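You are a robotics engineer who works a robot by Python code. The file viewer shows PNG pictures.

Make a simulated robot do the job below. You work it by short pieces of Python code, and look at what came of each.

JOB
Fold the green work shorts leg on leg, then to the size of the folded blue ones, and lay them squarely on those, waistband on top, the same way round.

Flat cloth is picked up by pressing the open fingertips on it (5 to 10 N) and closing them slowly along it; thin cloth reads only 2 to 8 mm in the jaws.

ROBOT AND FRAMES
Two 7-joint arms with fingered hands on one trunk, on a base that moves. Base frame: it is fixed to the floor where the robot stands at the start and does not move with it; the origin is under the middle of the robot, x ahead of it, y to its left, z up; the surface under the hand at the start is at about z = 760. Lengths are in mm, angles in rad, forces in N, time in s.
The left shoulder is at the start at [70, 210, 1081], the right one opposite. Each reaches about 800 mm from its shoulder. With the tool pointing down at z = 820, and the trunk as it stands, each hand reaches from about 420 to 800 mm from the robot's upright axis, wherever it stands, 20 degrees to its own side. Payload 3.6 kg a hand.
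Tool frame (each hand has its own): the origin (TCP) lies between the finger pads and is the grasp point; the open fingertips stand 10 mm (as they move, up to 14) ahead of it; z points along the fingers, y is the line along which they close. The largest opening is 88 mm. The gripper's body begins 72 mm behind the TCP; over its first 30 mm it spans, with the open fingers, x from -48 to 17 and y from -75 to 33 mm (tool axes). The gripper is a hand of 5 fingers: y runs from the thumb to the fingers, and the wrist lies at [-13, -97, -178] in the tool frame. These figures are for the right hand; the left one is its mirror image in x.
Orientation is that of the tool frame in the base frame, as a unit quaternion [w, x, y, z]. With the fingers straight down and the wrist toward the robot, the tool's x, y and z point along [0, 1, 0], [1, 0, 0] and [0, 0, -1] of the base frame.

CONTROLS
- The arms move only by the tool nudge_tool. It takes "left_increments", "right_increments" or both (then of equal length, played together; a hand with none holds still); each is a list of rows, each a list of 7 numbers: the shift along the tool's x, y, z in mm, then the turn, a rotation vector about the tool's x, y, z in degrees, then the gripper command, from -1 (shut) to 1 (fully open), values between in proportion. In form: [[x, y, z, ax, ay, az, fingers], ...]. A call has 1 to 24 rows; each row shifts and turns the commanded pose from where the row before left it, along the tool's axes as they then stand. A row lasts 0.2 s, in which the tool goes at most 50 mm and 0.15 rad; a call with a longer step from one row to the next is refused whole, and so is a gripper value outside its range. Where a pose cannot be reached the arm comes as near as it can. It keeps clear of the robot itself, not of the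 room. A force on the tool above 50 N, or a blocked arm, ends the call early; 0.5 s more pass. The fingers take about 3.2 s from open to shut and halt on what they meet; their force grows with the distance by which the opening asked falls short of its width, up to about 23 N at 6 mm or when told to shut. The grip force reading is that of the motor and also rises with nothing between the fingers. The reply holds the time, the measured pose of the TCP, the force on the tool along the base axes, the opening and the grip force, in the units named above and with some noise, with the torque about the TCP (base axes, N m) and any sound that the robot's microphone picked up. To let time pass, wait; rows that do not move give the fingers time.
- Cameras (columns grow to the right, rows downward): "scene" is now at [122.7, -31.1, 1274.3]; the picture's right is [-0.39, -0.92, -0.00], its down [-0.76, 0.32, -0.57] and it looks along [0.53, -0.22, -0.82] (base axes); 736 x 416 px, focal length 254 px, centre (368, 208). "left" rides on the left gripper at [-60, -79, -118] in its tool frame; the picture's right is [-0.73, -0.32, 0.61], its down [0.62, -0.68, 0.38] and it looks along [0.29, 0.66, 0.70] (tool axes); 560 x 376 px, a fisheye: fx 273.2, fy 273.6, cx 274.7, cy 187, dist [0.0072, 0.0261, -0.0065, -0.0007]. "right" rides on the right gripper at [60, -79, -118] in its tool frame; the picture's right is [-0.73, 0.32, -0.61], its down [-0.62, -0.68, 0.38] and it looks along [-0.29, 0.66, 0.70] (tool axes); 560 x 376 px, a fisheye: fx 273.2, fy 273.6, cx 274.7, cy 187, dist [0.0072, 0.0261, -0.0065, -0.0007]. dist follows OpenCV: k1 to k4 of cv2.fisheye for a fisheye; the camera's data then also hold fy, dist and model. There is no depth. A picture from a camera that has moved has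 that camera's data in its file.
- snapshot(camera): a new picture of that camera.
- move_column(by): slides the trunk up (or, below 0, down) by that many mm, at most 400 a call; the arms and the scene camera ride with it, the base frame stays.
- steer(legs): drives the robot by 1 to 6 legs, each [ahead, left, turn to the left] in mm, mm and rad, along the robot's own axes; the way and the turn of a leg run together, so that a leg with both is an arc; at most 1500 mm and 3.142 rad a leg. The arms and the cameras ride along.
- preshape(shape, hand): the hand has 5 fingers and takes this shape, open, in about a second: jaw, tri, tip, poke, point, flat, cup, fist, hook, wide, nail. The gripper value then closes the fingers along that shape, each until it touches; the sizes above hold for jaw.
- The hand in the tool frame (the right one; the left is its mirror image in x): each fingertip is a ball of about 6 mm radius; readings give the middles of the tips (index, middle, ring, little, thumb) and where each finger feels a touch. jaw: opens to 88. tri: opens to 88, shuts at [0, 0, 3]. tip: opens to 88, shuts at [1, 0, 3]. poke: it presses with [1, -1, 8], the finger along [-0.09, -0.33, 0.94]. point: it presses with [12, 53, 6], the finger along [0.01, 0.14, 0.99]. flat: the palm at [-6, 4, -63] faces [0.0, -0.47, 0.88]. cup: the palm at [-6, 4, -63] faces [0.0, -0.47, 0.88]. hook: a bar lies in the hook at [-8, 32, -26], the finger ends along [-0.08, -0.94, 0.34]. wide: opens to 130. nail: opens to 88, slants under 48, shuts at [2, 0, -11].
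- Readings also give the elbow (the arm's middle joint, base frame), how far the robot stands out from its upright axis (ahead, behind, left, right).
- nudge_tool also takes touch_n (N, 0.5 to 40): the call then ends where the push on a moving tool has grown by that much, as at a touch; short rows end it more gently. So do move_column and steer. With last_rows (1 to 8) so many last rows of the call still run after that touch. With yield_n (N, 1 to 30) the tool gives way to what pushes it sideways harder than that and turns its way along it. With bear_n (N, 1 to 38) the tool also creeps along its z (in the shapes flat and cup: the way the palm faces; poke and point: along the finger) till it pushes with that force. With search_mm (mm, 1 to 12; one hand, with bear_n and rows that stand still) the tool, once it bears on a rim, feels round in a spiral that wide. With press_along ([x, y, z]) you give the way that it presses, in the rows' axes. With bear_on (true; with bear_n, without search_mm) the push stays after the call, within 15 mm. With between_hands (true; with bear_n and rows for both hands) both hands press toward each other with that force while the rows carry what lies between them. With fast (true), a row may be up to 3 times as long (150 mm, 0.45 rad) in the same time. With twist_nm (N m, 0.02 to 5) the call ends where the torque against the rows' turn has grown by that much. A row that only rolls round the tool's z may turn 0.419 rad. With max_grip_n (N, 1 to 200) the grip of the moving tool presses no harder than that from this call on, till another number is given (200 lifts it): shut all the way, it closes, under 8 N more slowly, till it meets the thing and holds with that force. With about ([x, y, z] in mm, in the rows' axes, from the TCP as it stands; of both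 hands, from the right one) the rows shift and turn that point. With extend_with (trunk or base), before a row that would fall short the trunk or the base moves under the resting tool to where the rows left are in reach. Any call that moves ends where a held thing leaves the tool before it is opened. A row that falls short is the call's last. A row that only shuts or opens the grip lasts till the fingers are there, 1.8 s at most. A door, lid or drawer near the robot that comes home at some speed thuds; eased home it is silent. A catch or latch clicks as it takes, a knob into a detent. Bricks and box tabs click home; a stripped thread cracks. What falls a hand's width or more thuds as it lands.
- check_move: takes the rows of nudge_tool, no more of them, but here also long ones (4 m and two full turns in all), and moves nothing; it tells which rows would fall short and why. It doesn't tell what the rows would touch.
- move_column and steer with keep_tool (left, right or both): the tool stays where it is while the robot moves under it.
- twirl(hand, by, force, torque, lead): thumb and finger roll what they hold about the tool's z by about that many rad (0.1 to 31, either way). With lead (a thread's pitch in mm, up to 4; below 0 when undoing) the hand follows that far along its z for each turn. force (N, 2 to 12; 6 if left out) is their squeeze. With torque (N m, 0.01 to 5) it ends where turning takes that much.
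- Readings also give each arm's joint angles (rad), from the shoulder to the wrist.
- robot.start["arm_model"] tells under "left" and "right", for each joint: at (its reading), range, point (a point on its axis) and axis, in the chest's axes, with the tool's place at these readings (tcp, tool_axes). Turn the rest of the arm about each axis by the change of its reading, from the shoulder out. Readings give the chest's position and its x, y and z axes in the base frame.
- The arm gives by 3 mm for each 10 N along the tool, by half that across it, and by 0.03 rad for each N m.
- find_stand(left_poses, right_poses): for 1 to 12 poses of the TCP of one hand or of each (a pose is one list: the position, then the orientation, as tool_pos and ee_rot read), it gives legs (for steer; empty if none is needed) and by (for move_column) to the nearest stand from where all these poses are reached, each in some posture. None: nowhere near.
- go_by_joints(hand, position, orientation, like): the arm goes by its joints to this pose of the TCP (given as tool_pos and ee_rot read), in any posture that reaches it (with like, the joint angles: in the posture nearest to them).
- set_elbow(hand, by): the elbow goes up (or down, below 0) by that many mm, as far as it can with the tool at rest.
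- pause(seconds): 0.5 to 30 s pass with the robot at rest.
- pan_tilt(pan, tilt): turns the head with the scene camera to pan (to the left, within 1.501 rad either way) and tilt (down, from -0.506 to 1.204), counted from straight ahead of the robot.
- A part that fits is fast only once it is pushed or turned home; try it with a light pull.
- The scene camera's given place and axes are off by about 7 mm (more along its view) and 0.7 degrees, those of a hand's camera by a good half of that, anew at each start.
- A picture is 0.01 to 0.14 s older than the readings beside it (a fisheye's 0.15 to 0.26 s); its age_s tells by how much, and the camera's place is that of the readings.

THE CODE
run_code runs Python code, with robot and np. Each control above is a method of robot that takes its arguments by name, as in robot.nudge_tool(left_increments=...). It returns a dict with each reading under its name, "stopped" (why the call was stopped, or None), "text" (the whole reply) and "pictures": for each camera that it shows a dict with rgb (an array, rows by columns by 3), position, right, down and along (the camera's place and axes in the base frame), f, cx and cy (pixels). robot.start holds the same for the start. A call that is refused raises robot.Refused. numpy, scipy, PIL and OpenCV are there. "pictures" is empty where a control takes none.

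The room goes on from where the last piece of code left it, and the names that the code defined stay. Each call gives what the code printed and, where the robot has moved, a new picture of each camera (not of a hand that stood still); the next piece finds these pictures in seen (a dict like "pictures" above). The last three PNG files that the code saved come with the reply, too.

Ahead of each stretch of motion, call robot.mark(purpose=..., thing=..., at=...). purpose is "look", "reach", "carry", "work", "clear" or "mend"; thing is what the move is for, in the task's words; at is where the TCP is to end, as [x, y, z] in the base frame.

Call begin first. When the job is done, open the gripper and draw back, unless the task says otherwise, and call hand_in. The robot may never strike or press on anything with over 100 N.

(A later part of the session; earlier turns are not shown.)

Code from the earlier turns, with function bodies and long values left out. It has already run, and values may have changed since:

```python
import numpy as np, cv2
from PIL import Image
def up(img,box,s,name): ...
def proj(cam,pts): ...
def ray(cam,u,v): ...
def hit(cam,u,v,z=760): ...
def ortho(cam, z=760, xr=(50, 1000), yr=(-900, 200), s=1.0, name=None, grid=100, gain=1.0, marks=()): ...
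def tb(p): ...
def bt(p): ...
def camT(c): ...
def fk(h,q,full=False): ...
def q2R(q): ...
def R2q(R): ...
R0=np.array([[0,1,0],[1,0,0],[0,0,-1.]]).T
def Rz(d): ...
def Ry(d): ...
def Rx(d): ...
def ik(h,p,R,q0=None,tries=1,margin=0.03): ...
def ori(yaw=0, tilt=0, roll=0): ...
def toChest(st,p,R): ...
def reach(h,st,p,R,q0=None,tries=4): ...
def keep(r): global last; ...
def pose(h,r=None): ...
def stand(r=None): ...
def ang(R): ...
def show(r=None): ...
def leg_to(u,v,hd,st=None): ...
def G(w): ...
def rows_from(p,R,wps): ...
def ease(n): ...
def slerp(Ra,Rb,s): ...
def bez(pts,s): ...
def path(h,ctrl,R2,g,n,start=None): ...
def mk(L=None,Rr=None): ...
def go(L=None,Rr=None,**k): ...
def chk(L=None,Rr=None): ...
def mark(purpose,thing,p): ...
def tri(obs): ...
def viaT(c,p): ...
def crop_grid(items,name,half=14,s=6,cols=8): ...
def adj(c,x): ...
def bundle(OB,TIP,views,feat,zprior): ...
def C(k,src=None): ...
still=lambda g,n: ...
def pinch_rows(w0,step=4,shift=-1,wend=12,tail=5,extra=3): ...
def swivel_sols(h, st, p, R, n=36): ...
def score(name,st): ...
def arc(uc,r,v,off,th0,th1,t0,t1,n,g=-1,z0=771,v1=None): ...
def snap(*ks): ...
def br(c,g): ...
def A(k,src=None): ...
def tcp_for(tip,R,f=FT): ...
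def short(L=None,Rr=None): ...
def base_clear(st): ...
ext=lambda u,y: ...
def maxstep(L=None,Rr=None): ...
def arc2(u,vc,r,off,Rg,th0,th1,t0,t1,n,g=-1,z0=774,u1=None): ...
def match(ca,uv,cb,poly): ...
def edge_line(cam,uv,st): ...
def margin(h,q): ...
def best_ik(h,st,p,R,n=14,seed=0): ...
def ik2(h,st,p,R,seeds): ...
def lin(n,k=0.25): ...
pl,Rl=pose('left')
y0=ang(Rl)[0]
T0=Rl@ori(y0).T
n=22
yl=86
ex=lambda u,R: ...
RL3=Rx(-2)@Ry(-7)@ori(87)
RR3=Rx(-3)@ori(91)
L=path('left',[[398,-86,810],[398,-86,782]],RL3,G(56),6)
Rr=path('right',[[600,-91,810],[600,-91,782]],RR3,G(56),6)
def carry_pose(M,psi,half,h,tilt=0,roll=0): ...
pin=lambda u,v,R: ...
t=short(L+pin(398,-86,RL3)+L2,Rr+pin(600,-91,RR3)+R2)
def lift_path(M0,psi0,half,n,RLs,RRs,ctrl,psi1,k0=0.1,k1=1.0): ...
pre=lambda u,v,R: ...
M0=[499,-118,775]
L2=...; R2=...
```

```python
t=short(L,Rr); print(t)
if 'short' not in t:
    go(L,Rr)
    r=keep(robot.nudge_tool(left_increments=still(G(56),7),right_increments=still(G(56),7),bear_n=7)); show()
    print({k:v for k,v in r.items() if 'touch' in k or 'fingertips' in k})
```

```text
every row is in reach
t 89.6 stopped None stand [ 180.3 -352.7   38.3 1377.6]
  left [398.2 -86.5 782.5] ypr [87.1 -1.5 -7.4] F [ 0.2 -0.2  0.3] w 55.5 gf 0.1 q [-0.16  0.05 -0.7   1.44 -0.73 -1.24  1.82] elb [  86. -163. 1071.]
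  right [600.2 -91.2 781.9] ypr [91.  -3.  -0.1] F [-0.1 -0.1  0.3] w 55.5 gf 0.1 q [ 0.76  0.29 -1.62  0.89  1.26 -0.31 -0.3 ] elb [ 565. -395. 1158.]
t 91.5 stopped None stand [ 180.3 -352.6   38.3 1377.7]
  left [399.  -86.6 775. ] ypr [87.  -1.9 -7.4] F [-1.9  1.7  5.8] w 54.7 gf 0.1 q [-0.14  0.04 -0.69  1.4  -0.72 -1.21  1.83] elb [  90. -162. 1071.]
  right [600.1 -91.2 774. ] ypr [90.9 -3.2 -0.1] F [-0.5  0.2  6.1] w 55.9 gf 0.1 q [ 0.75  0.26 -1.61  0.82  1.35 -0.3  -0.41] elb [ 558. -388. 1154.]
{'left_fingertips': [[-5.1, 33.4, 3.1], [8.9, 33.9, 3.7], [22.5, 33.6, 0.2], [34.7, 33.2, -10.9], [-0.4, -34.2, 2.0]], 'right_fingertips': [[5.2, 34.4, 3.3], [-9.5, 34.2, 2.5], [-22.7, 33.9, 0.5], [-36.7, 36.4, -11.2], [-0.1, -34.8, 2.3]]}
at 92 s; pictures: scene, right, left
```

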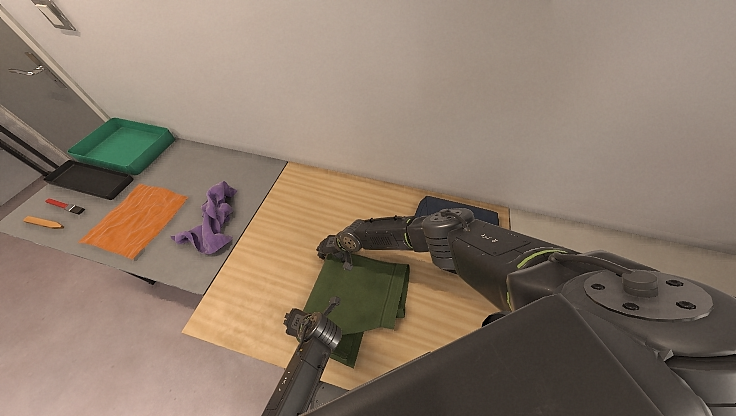

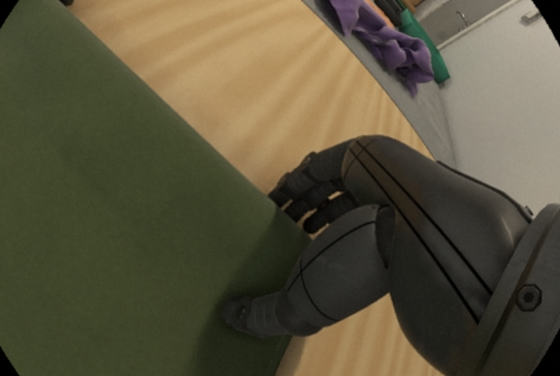

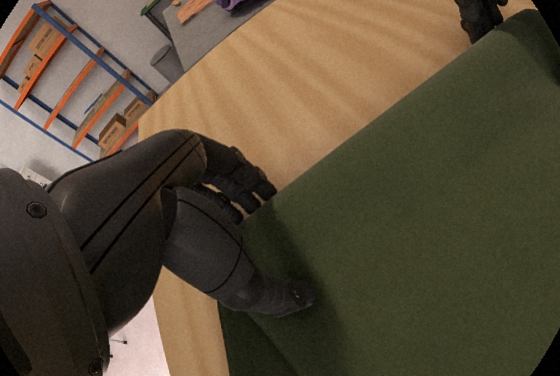

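```python
rows=pinch_rows(56,shift=-1.2,extra=2,wend=16)
r=keep(robot.nudge_tool(left_increments=rows,right_increments=rows,bear_n=7)); show()
print({k:v for k,v in r.items() if 'touch' in k or 'fingertips' in k})
Q=snap(); Image.fromarray(np.hstack([br(Q['left'],2.4),br(Q['right'],1.8)])).resize((1680,564)).save('a.png')
ortho(C('scene',Q),z=778,xr=(280,720),yr=(-420,60),s=2,name='b.png',grid=50,gain=1.4);
```

```text
t 94.9 stopped None stand [ 180.3 -352.7   38.3 1377.7]
  left [ 399.  -112.8  773.2] ypr [87.  -1.4 -7.5] F [0.5 3.  7.3] w 12.5 gf 23.1 q [-0.17  0.   -0.72  1.37 -0.78 -1.23  1.88] elb [  93. -177. 1072.]
  right [ 601.2 -116.9  774.6] ypr [91.  -2.9 -0.1] F [1.2 1.5 7.5] w 12.5 gf 23.1 q [ 0.73  0.36 -1.61  0.95  1.23 -0.29 -0.3 ] elb [ 569. -416. 1155.]
{'left_fingertips': [[-4.1, 14.6, 3.6], [10.3, 12.9, 3.0], [23.6, 10.8, -0.4], [36.0, 11.5, -10.0], [-1.8, -1.3, -0.9]], 'right_fingertips': [[7.3, 12.6, 2.7], [-9.2, 13.0, 2.1], [-23.2, 10.7, 1.4], [-35.8, 10.6, -9.4], [3.2, -4.3, -0.6]]}
at 95 s; pictures: scene, right, left, a.png, b.png
```

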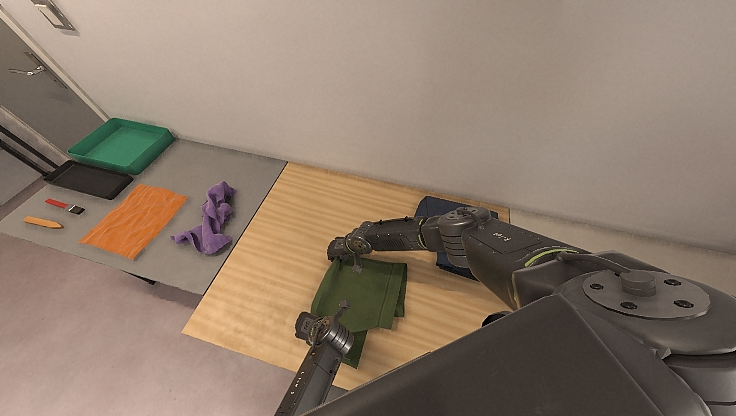

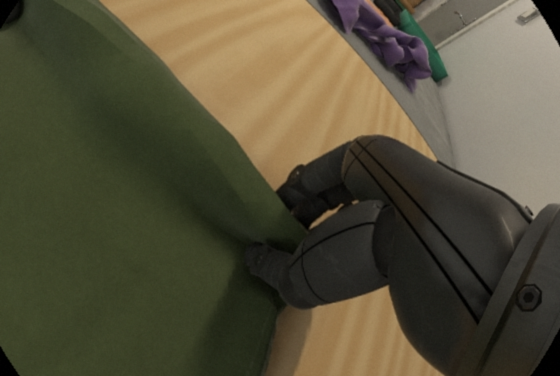

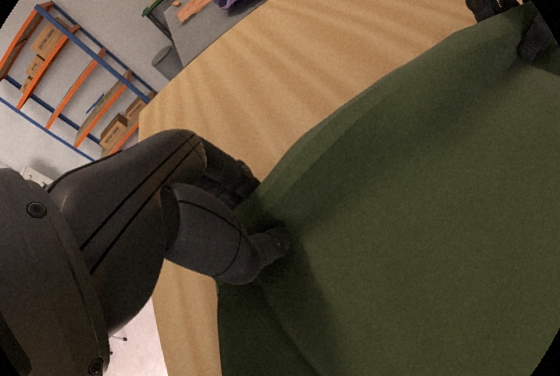

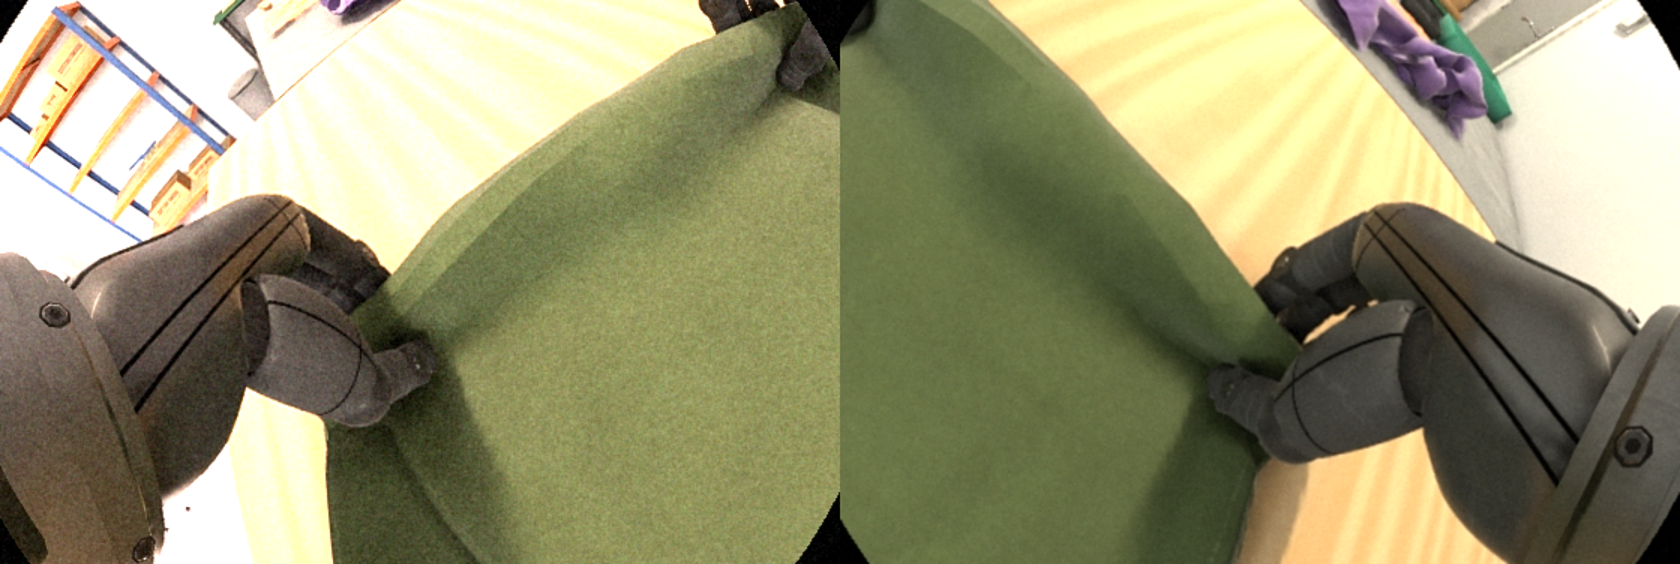

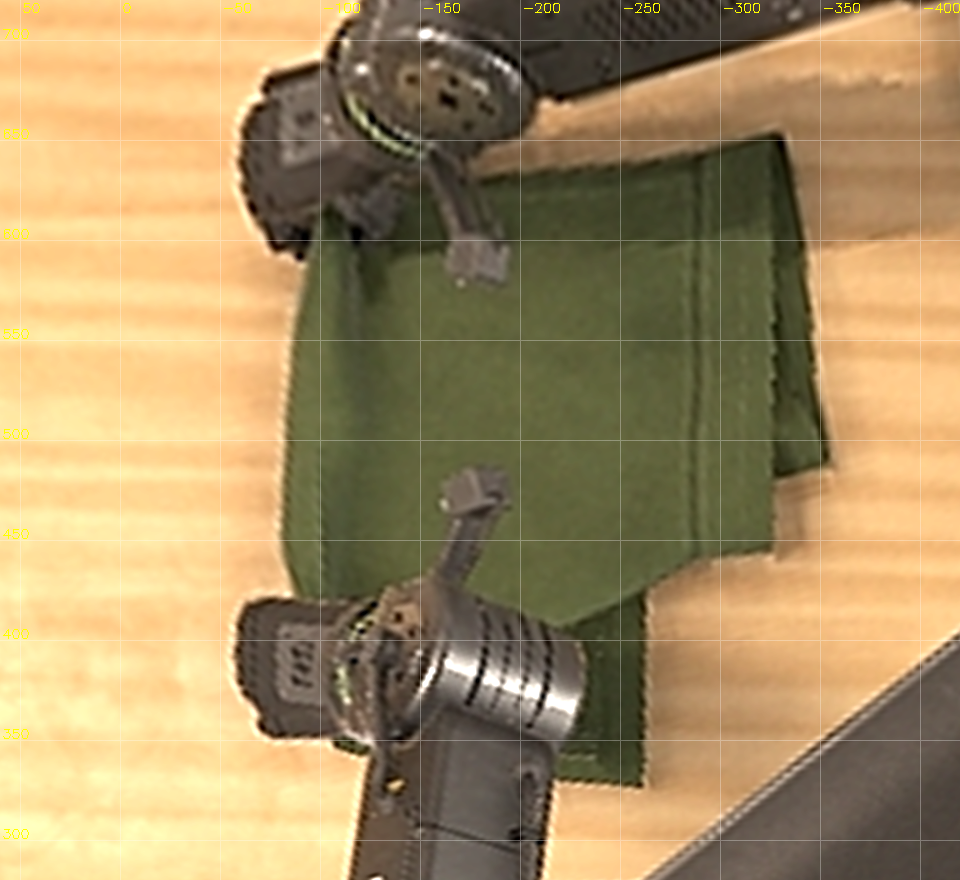

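```python
mark('carry','folded green shorts onto the blue ones',[900,-585,805])
pl,RL3=pose('left'); pr,RR3=pose('right'); M0=(pl+pr)/2; d=pr-pl; half=np.linalg.norm(d[:2])/2-0.7; psi0=np.degrees(np.arctan2(d[0],-d[1])); print(M0,half,psi0)
LL,RR_=lift_path(M0,psi0,half,34,RL3,RR3,[[503,-118,870],[580,-150,985],[620,-170,1066]],25,0.08,0.82)
print(short(LL[1::2],RR_[1::2]),[LL[i][0].round() for i in (0,5,11)])
r=go(LL[:13],RR_[:13]); Q=snap()
Image.fromarray(np.hstack([br(Q['left'],2.4),br(Q['right'],1.8)])).resize((1680,564)).save('a.png')
up(br(Q['scene'],1.7),(270,200,450,390),6,'b.png')
```

```text
[ 500.12247098 -114.82333831  773.9       ] 100.42727129711358 88.83049445221766
left hand would fall short: row 13, 14, 15, 16, 17 (row 13: the arm would meet the robot's body; short by 12.0 mm and 0.035 rad; another posture of the arm reaches the la [array([ 400., -113.,  778.]), array([ 404., -111.,  811.]), array([427., -92., 869.])]
t 99.0 stopped None stand [ 180.3 -352.7   38.3 1378. ]
  left [432.8 -88.8 876.6] ypr [66.2 -1.  -4.8] F [-0.1 -0.1 -1. ] w 8.7 gf 22.9 q [-0.12  0.15 -0.76  1.8  -0.56 -1.36  1.34] elb [  77. -134. 1071.]
  right [ 618.5 -167.5  877.4] ypr [68.8 -1.8 -0.2] F [-0.1  0.2 -0.7] w 4.9 gf 23.1 q [ 0.52  0.7  -1.2   1.65  0.43 -0.73  0.57] elb [ 579. -530. 1164.]
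at 99 s; pictures: scene, right, left, a.png, b.png
```

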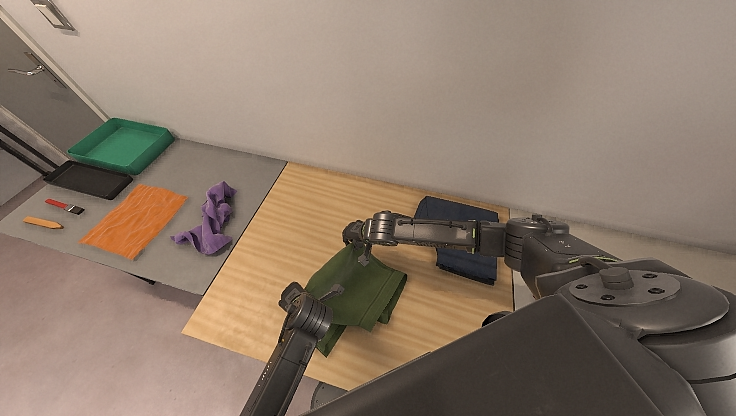

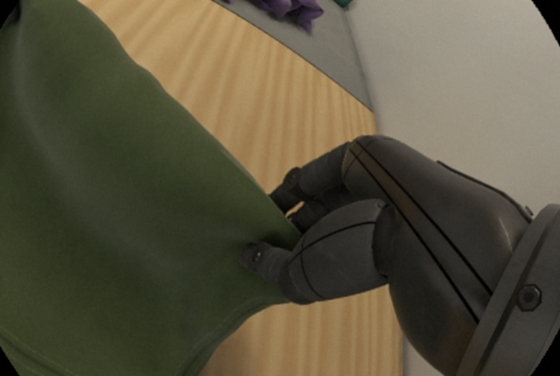

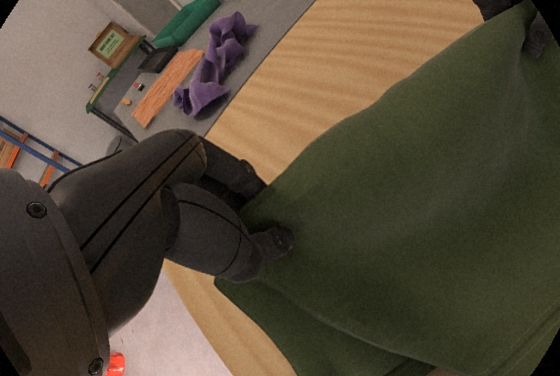

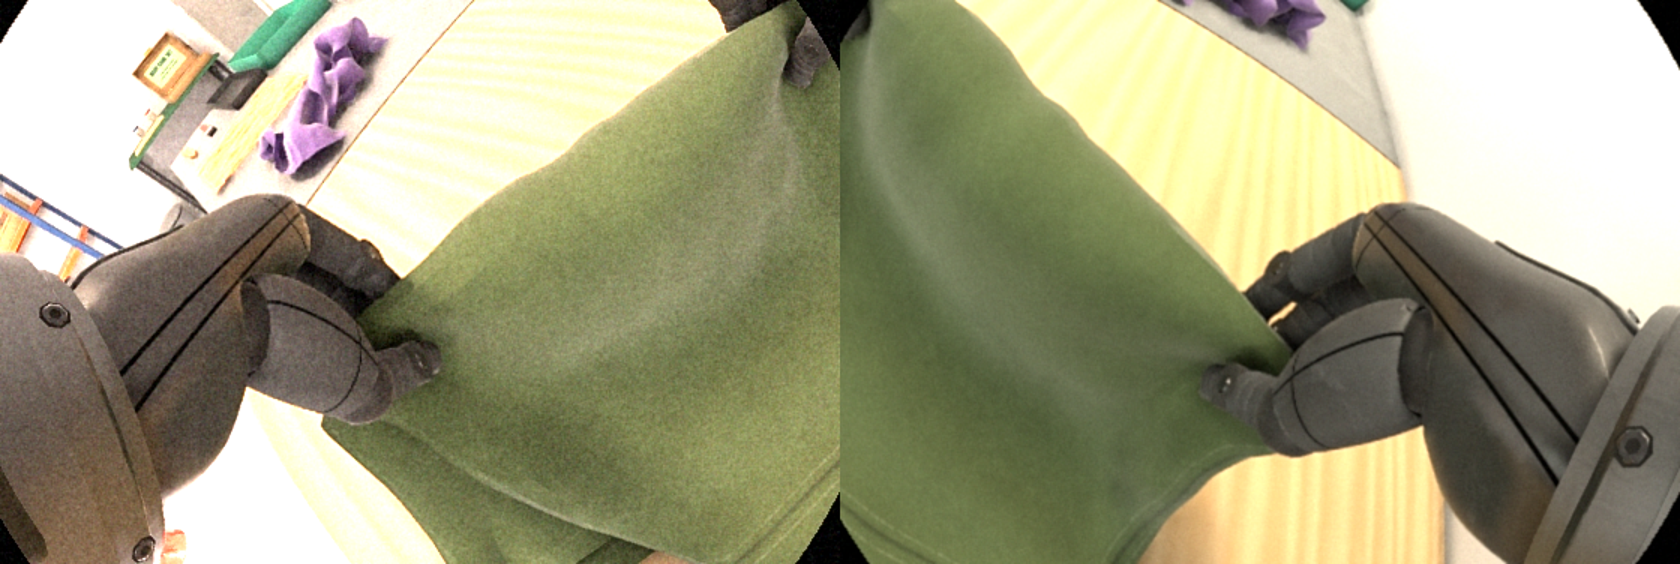

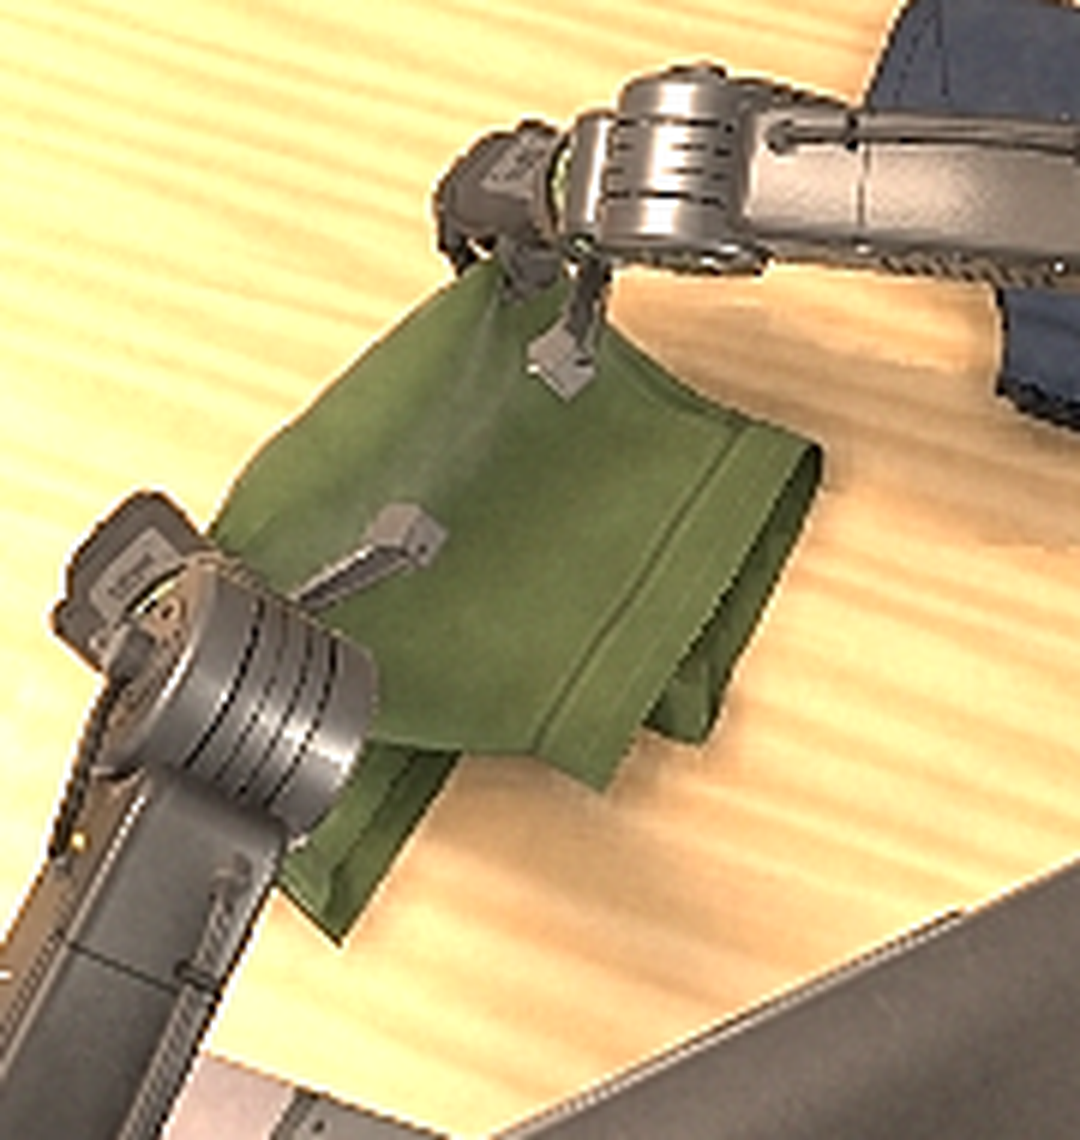

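```python
pl,RL3=pose('left'); pr,RR3=pose('right'); M0=(pl+pr)/2; d=pr-pl; psi0=np.degrees(np.arctan2(d[0],-d[1])); print(M0,np.linalg.norm(d)/2,psi0)
for ctrl,psi1,k1 in (([[570,-135,930],[620,-150,1010],[630,-170,1066]],25,0.7),([[580,-135,910],[630,-160,990],[635,-190,1066]],20,0.7),([[580,-120,910],[640,-130,990],[645,-160,1066]],20,0.7),([[570,-150,910],[620,-200,990],[630,-240,1066]],15,0.75),([[580,-150,900],[640,-200,970],[650,-240,1066]],15,0.7)):
    L2,R2=lift_path(M0,psi0,half,20,RL3,RR3,ctrl,psi1,0,k1)
    print(ctrl,psi1,short(L2,R2),maxstep(L2,R2))
```

```text
[ 525.66057144 -128.15742714  877.        ] 100.80735340241803 67.04353729784498
[[570, -135, 930], [620, -150, 1010], [630, -170, 1066]] 25 left hand would fall short: row 14, 15, 16, 17, 18, 19, 20 (row 14: the arm would meet the robot's body; short by 9.0 mm and 0.0 rad; another posture of the arm reaches t [(20, 18.9, 0.08), (20, 14.9, 0.084)]
[[580, -135, 910], [630, -160, 990], [635, -190, 1066]] 20 every row is in reach [(20, 19.7, 0.089), (20, 15.4, 0.094)]
[[580, -120, 910], [640, -130, 990], [645, -160, 1066]] 20 every row is in reach [(20, 20.6, 0.089), (20, 14.5, 0.094)]
[[570, -150, 910], [620, -200, 990], [630, -240, 1066]] 15 every row is in reach [(20, 20.1, 0.093), (20, 17.8, 0.098)]
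[[580, -150, 900], [640, -200, 970], [650, -240, 1066]] 15 every row is in reach [(20, 21.2, 0.099), (20, 17.3, 0.104)]
at 99 s; pictures: scene
```

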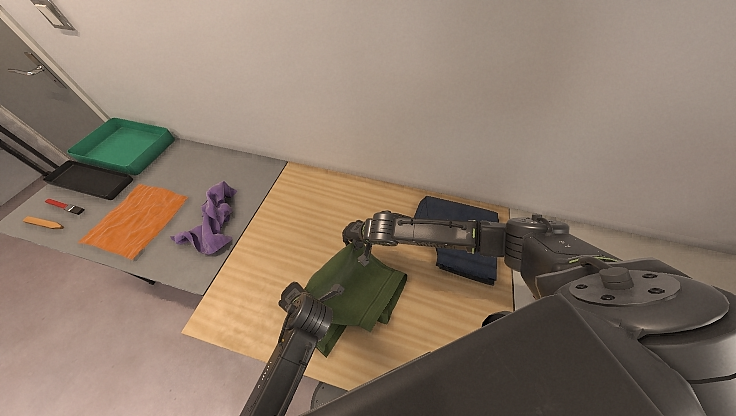

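```python
L2,R2=lift_path(M0,psi0,half,24,RL3,RR3,[[580,-135,910],[630,-160,990],[635,-190,1060]],20,0,0.7)
t=short(L2,R2); print(t)
if 'short' not in t:
    r=go(L2,R2); Q=snap()
    Image.fromarray(np.hstack([br(Q['left'],2.4),br(Q['right'],1.8)])).resize((1680,564)).save('a.png')
    up(br(Q['scene'],1.7),(270,150,510,340),5,'b.png')
    print({k:v for k,v in r.items() if 'touch' in k or 'fingertips' in k})
```

```text
every row is in reach
t 105.1 stopped None stand [ 180.3 -352.7   38.3 1376.7]
  left [ 600.1  -95.2 1060.3] ypr [19.7 -0.3 -0.3] F [-0.2 -0.2 -1.5] w 8.7 gf 23.3 q [ 0.94  0.27 -1.3   1.78  0.43 -1.42  1.04] elb [ 265.   53. 1203.]
  right [ 669.1 -283.4 1060.1] ypr [20.2  0.  -0.2] F [ 0.3  0.2 -1.6] w 4.9 gf 23.3 q [ 0.91  1.16 -1.38  2.32  0.44 -1.41  1.57] elb [ 626. -614. 1290.]
{'left_fingertips': [[-6.5, 12.9, 3.9], [8.8, 10.7, 2.2], [23.4, 8.6, 0.5], [35.6, 8.1, -9.9], [-4.4, -1.7, 0.4]], 'right_fingertips': [[8.6, 9.4, 3.6], [-8.3, 9.2, 3.3], [-22.7, 7.0, 0.6], [-36.2, 4.2, -10.2], [4.2, -4.9, 1.4]]}
at 105 s; pictures: scene, right, left, a.png, b.png
```

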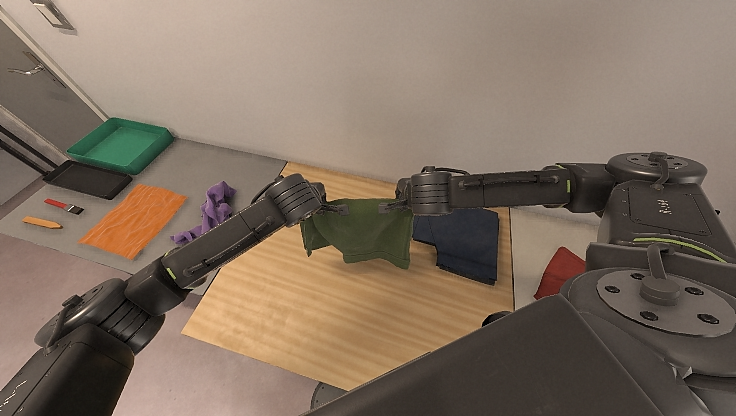

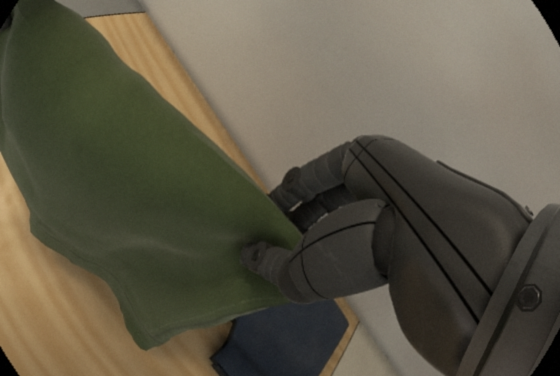

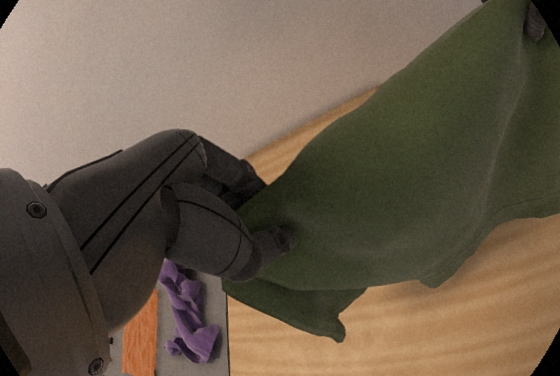

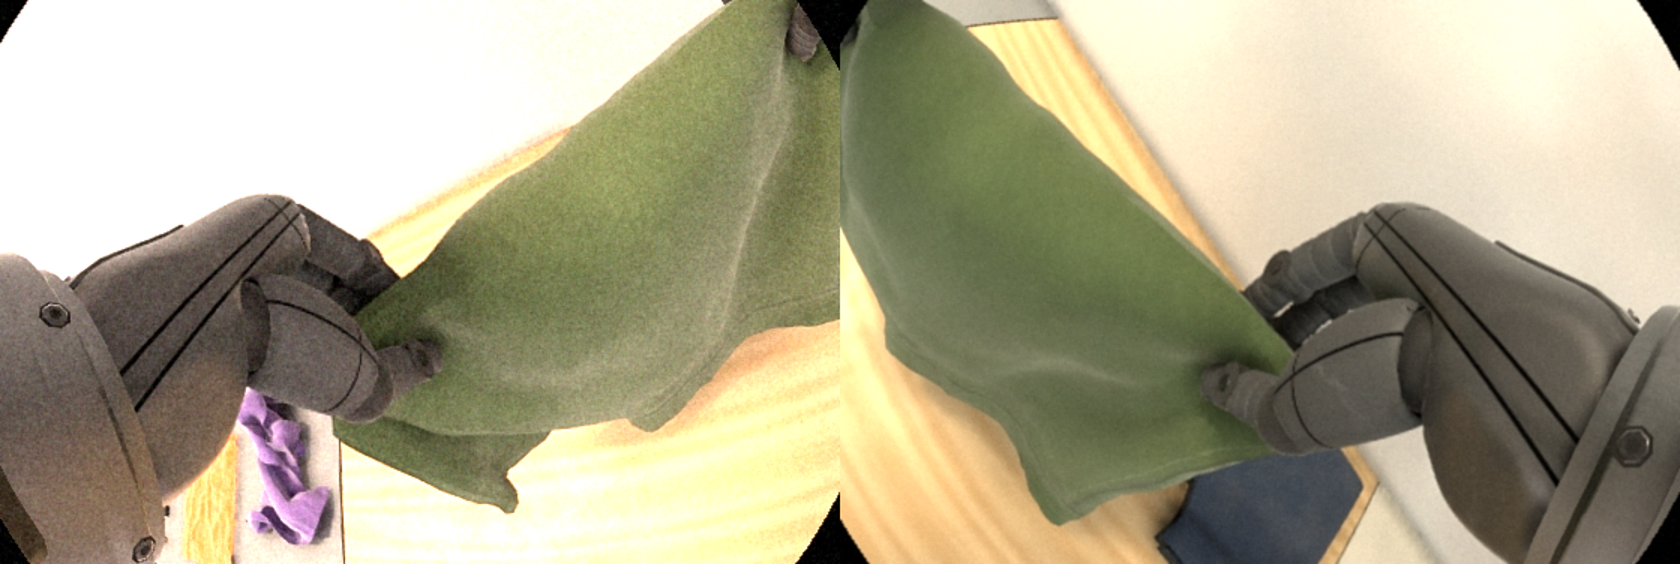

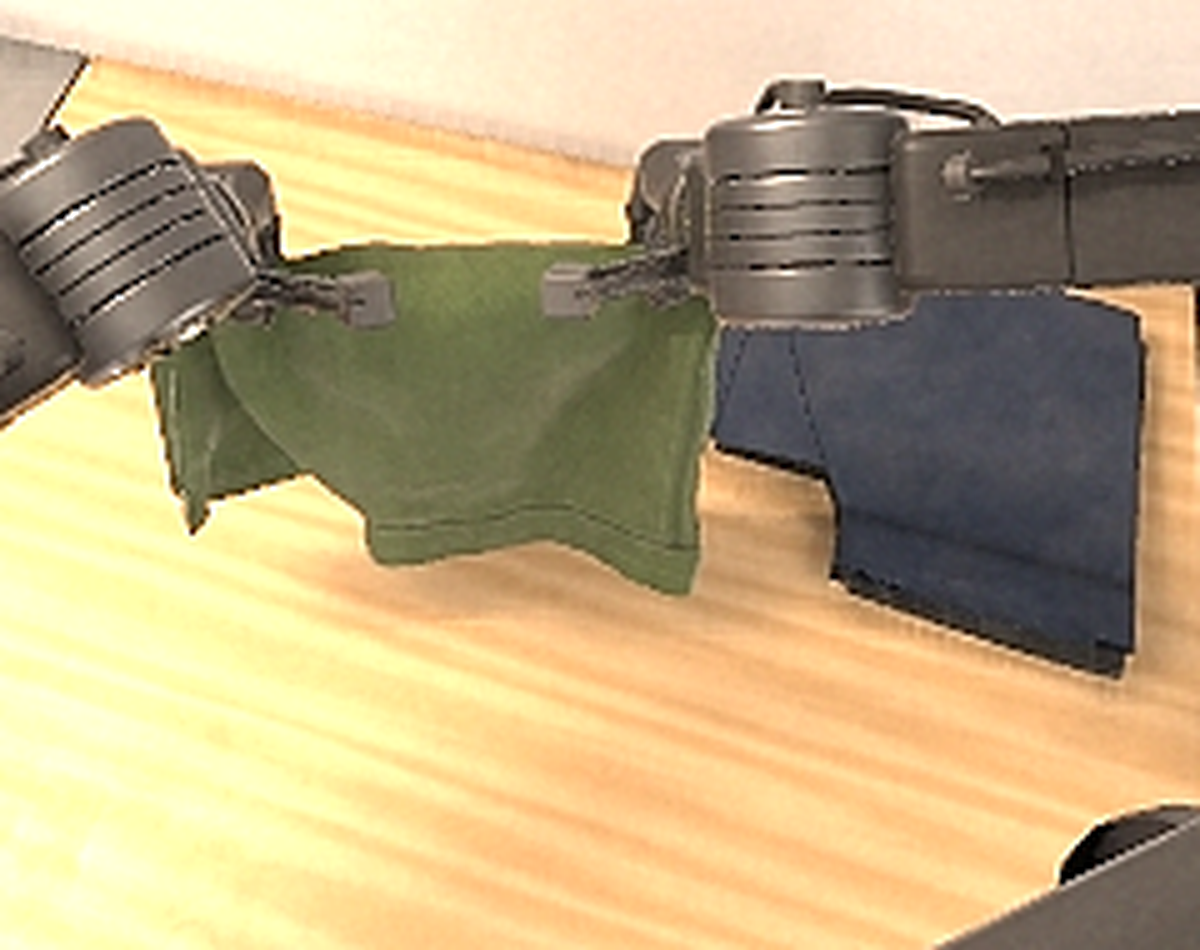

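```python
P11={k:dict(v) for k,v in seen.items()}
print('band right',tri([(A('scene'),(406,269)),(A('right'),(146,349))]))
print('band left',tri([(A('scene'),(345.5,263)),(A('left'),(433,287)),(A('right'),(31,233))]))
print('hem',tri([(A('scene'),(309,256.5)),(A('left'),(341,341))]))
print(base_clear((215,-338,-5,0)))
keep(robot.steer(legs=[leg_to(215,-338,-5)])); show()
Q=snap(); up(br(Q['scene'],1.7),(230,130,510,340),4,'b.png')
```

```text
band right (array([ 609.2, -332.3,  839.9]), [array([ 0.5, -0.2]), array([-1.4, -0.5])])
band left (array([ 577.3, -151. ,  833.9]), [array([0.5, 0.4]), array([0.5, 0.3]), array([-0.2, -2.2])])
hem (array([537.6, -61.8, 916.3]), [array([-0.4, -0.2]), array([1.2, 0.1])])
39.21018760467638
t 108.4 stopped None stand [ 206.4 -339.3   -5.6 1376.7]
  left [ 696.  -442.9 1060.5] ypr [-24.   -0.2  -0.3] F [-0.3 -0.  -1.1] w 8.7 gf 23.0 q [ 0.94  0.27 -1.3   1.78  0.43 -1.42  1.04] elb [ 556. -105. 1203.]
  right [ 616.2 -626.4 1061. ] ypr [-23.7  -0.   -0.1] F [-0.   0.1 -0.9] w 4.9 gf 23.3 q [ 0.91  1.16 -1.38  2.32  0.44 -1.41  1.57] elb [ 357. -835. 1291.]
at 108 s; pictures: scene, right, left, b.png
```

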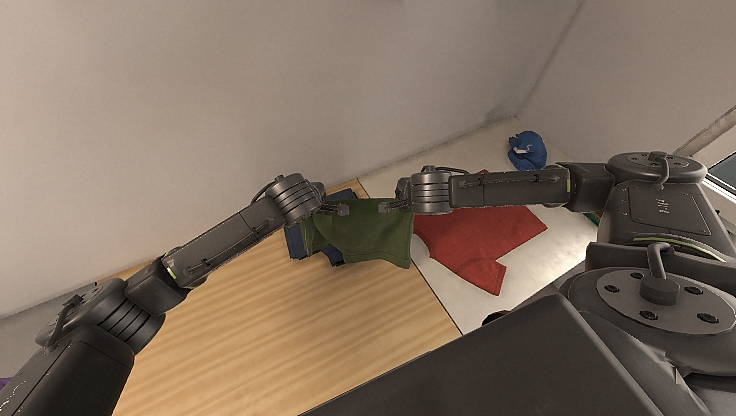

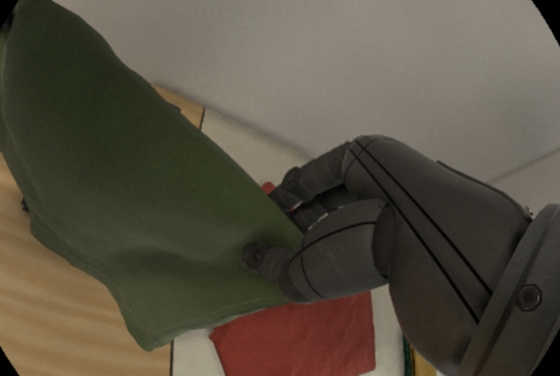

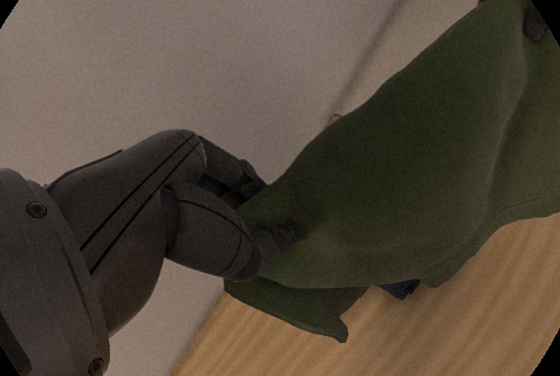

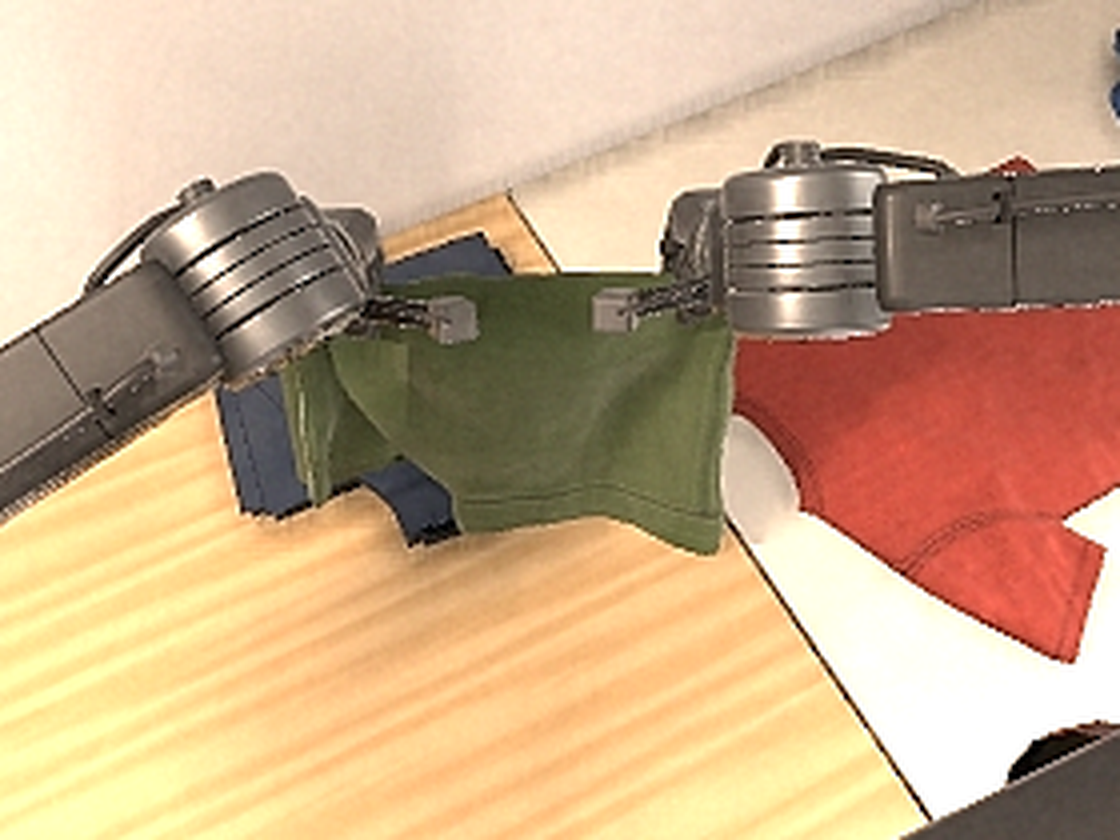

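```python
from scipy.interpolate import PchipInterpolator
def lay(keys,n,halfv,e=True):
    K=np.array(keys,float); dd=np.r_[0,np.cumsum(np.linalg.norm(np.diff(K[:,:3],axis=0),axis=1)+2.5*np.abs(np.diff(K[:,3])))]
    f=PchipInterpolator(dd/dd[-1],K); Ls=[];Rs=[]
    for s in (ease(n) if e else np.arange(1,n+1)/n):
        k=f(s)
        Ls.append(carry_pose(k[:3],k[3],halfv,'left',k[4])+(-1,)); Rs.append(carry_pose(k[:3],k[3],halfv,'right',k[4])+(-1,))
    return Ls,Rs
def mid():
    pl,_=pose('left'); pr,Rr_=pose('right'); d=pr-pl; return list((pl+pr)/2)+[np.degrees(np.arctan2(d[0],-d[1])),ang(Rr_)[1]]
print(mid())
keys=[mid(),[652,-485,1040,-6,0],[664,-473,1006,-2.5,0],[700,-474,973,-2.5,0],[738,-476,945,-2.5,0],[772,-477,924,-2.5,0],[805,-479,899,-2.5,0]]
L,Rr=lay(keys,24,100.6)
t=short(L,Rr); print(t,maxstep(L,Rr))
if 'short' not in t:
    r=go(L,Rr); Q=snap()
    ortho(C('scene',Q),z=785,xr=(560,1000),yr=(-700,-250),s=2,name='a.png',grid=50,gain=1.6);
    Image.fromarray(np.hstack([br(Q['left'],2.6),br(Q['right'],1.9)])).resize((1680,564)).save('b.png')
```

```text
[np.float64(656.1429422692811), np.float64(-534.6785008864774), np.float64(1060.75), np.float64(-23.497542257781827), np.float64(-0.043868128846966746)]
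every row is in reach [(24, 18.1, 0.042), (24, 18.1, 0.042)]
t 114.5 stopped None stand [ 206.4 -339.3   -5.6 1377.2]
  left [ 809.4 -378.2  899.1] ypr [-2.5 -0.   0. ] F [-0.7 -0.3 -1. ] w 8.7 gf 23.1 q [ 1.17  0.11 -2.    1.01  0.62 -0.82  1.62] elb [ 582. -156. 1245.]
  right [ 801.  -579.1  899.3] ypr [-2.3 -0.2 -0. ] F [-0.5 -0.1 -0.6] w 4.9 gf 23.1 q [ 0.93  0.55 -1.48  1.17  0.53 -0.69  1.03] elb [ 472. -711. 1213.]
at 115 s; pictures: scene, right, left, a.png, b.png
```

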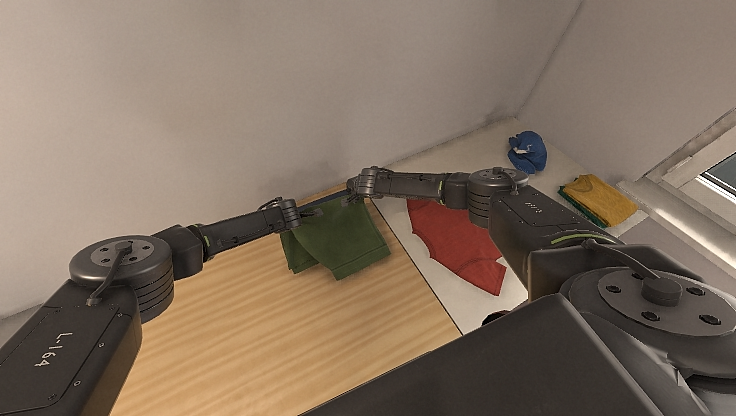

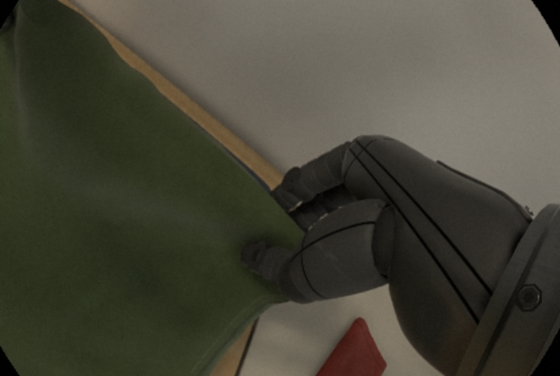

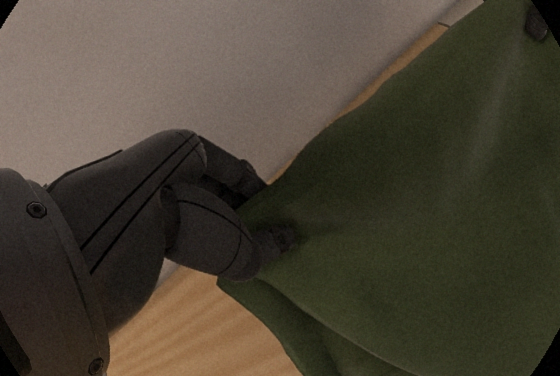

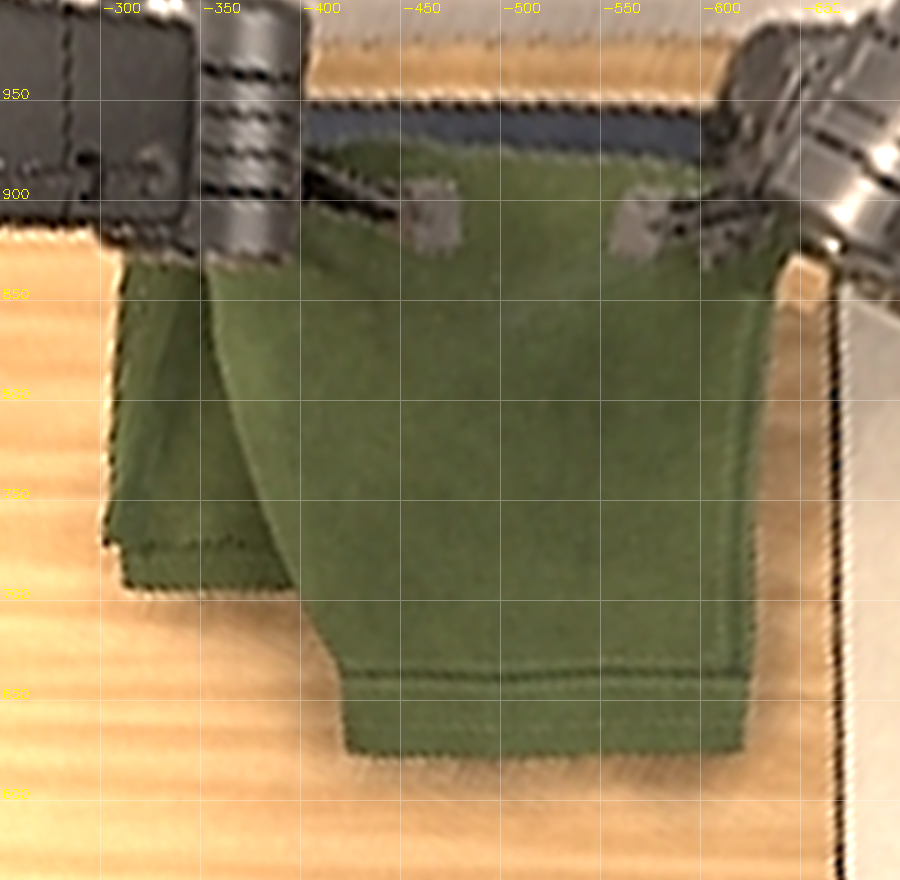

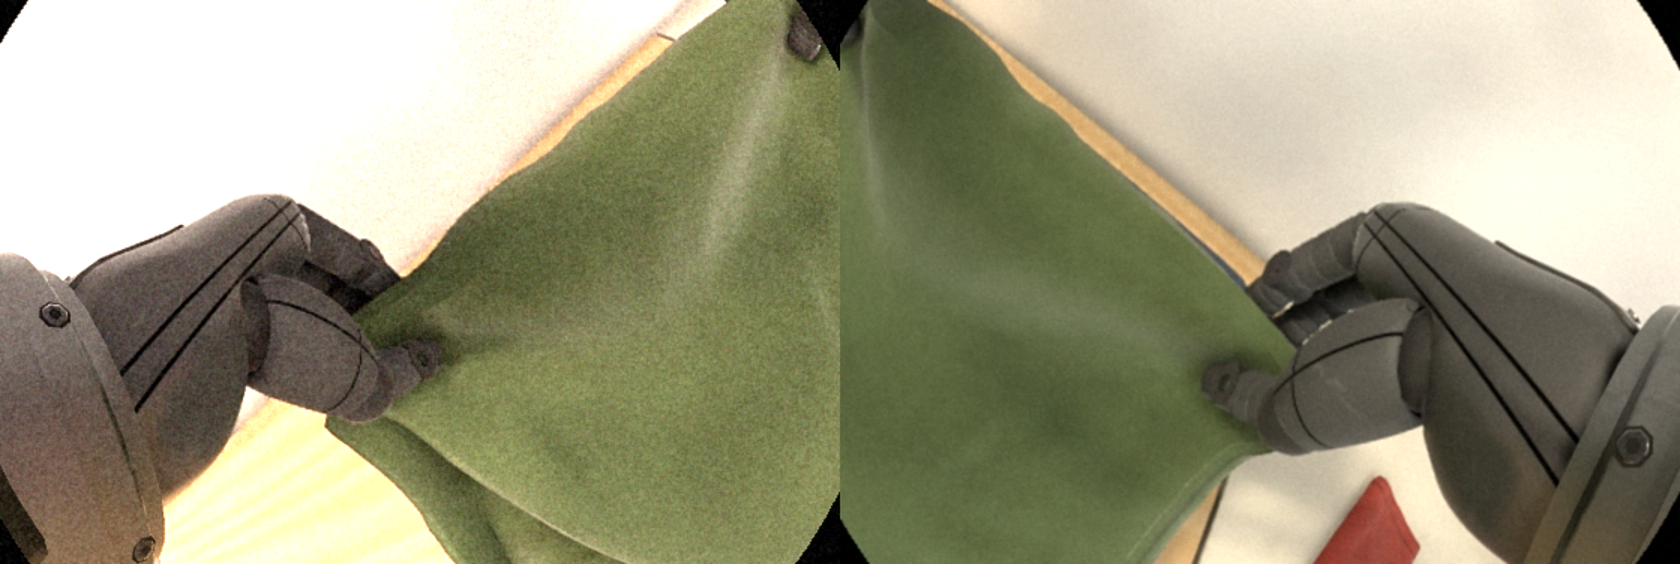

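```python
show()
keep(robot.move_column(by=-260,keep_tool='both')); show()
Q=snap()
ortho(C('scene',Q),z=785,xr=(560,1000),yr=(-700,-250),s=2,name='a.png',grid=50,gain=1.6);
c=A('scene',Q); uv=proj(c,tb([740,-470,785])).astype(int); print(uv)
up(br(Q['scene'],1.9),(uv[0]-100,uv[1]-90,uv[0]+100,uv[1]+70),6,'b.png')
keys=[mid(),[838,-480.5,871,-2.5,0],[872,-482,838,-2.5,0],[898,-483,803,-2.5,0]]
L,Rr=lay(keys,14,100.6); print(short(L,Rr))
```

```text
t 114.5 stopped None stand [ 206.4 -339.3   -5.6 1377.2]
  left [ 809.4 -378.2  899.1] ypr [-2.5 -0.   0. ] F [-0.7 -0.3 -1. ] w 8.7 gf 23.1 q [ 1.17  0.11 -2.    1.01  0.62 -0.82  1.62] elb [ 582. -156. 1245.]
  right [ 801.  -579.1  899.3] ypr [-2.3 -0.2 -0. ] F [-0.5 -0.1 -0.6] w 4.9 gf 23.1 q [ 0.93  0.55 -1.48  1.17  0.53 -0.69  1.03] elb [ 472. -711. 1213.]
t 118.8 stopped None stand [ 206.4 -339.3   -5.6 1118. ]
  left [ 809.1 -378.6  899.2] ypr [-2.5 -0.   0. ] F [-0.4 -0.1 -0.9] w 8.7 gf 23.2 q [ 1.66  0.33 -1.82  1.57  1.   -1.22  1.46] elb [ 608.  -92. 1139.]
  right [ 800.8 -579.1  899.7] ypr [-2.3 -0.1 -0.1] F [-0.2 -0.4 -0.8] w 4.9 gf 23.0 q [ 1.33  0.78 -1.36  1.69  0.91 -1.21  0.91] elb [ 475. -773. 1068.]
[325 198]
every row is in reach
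at 119 s; pictures: scene, a.png, b.png
```

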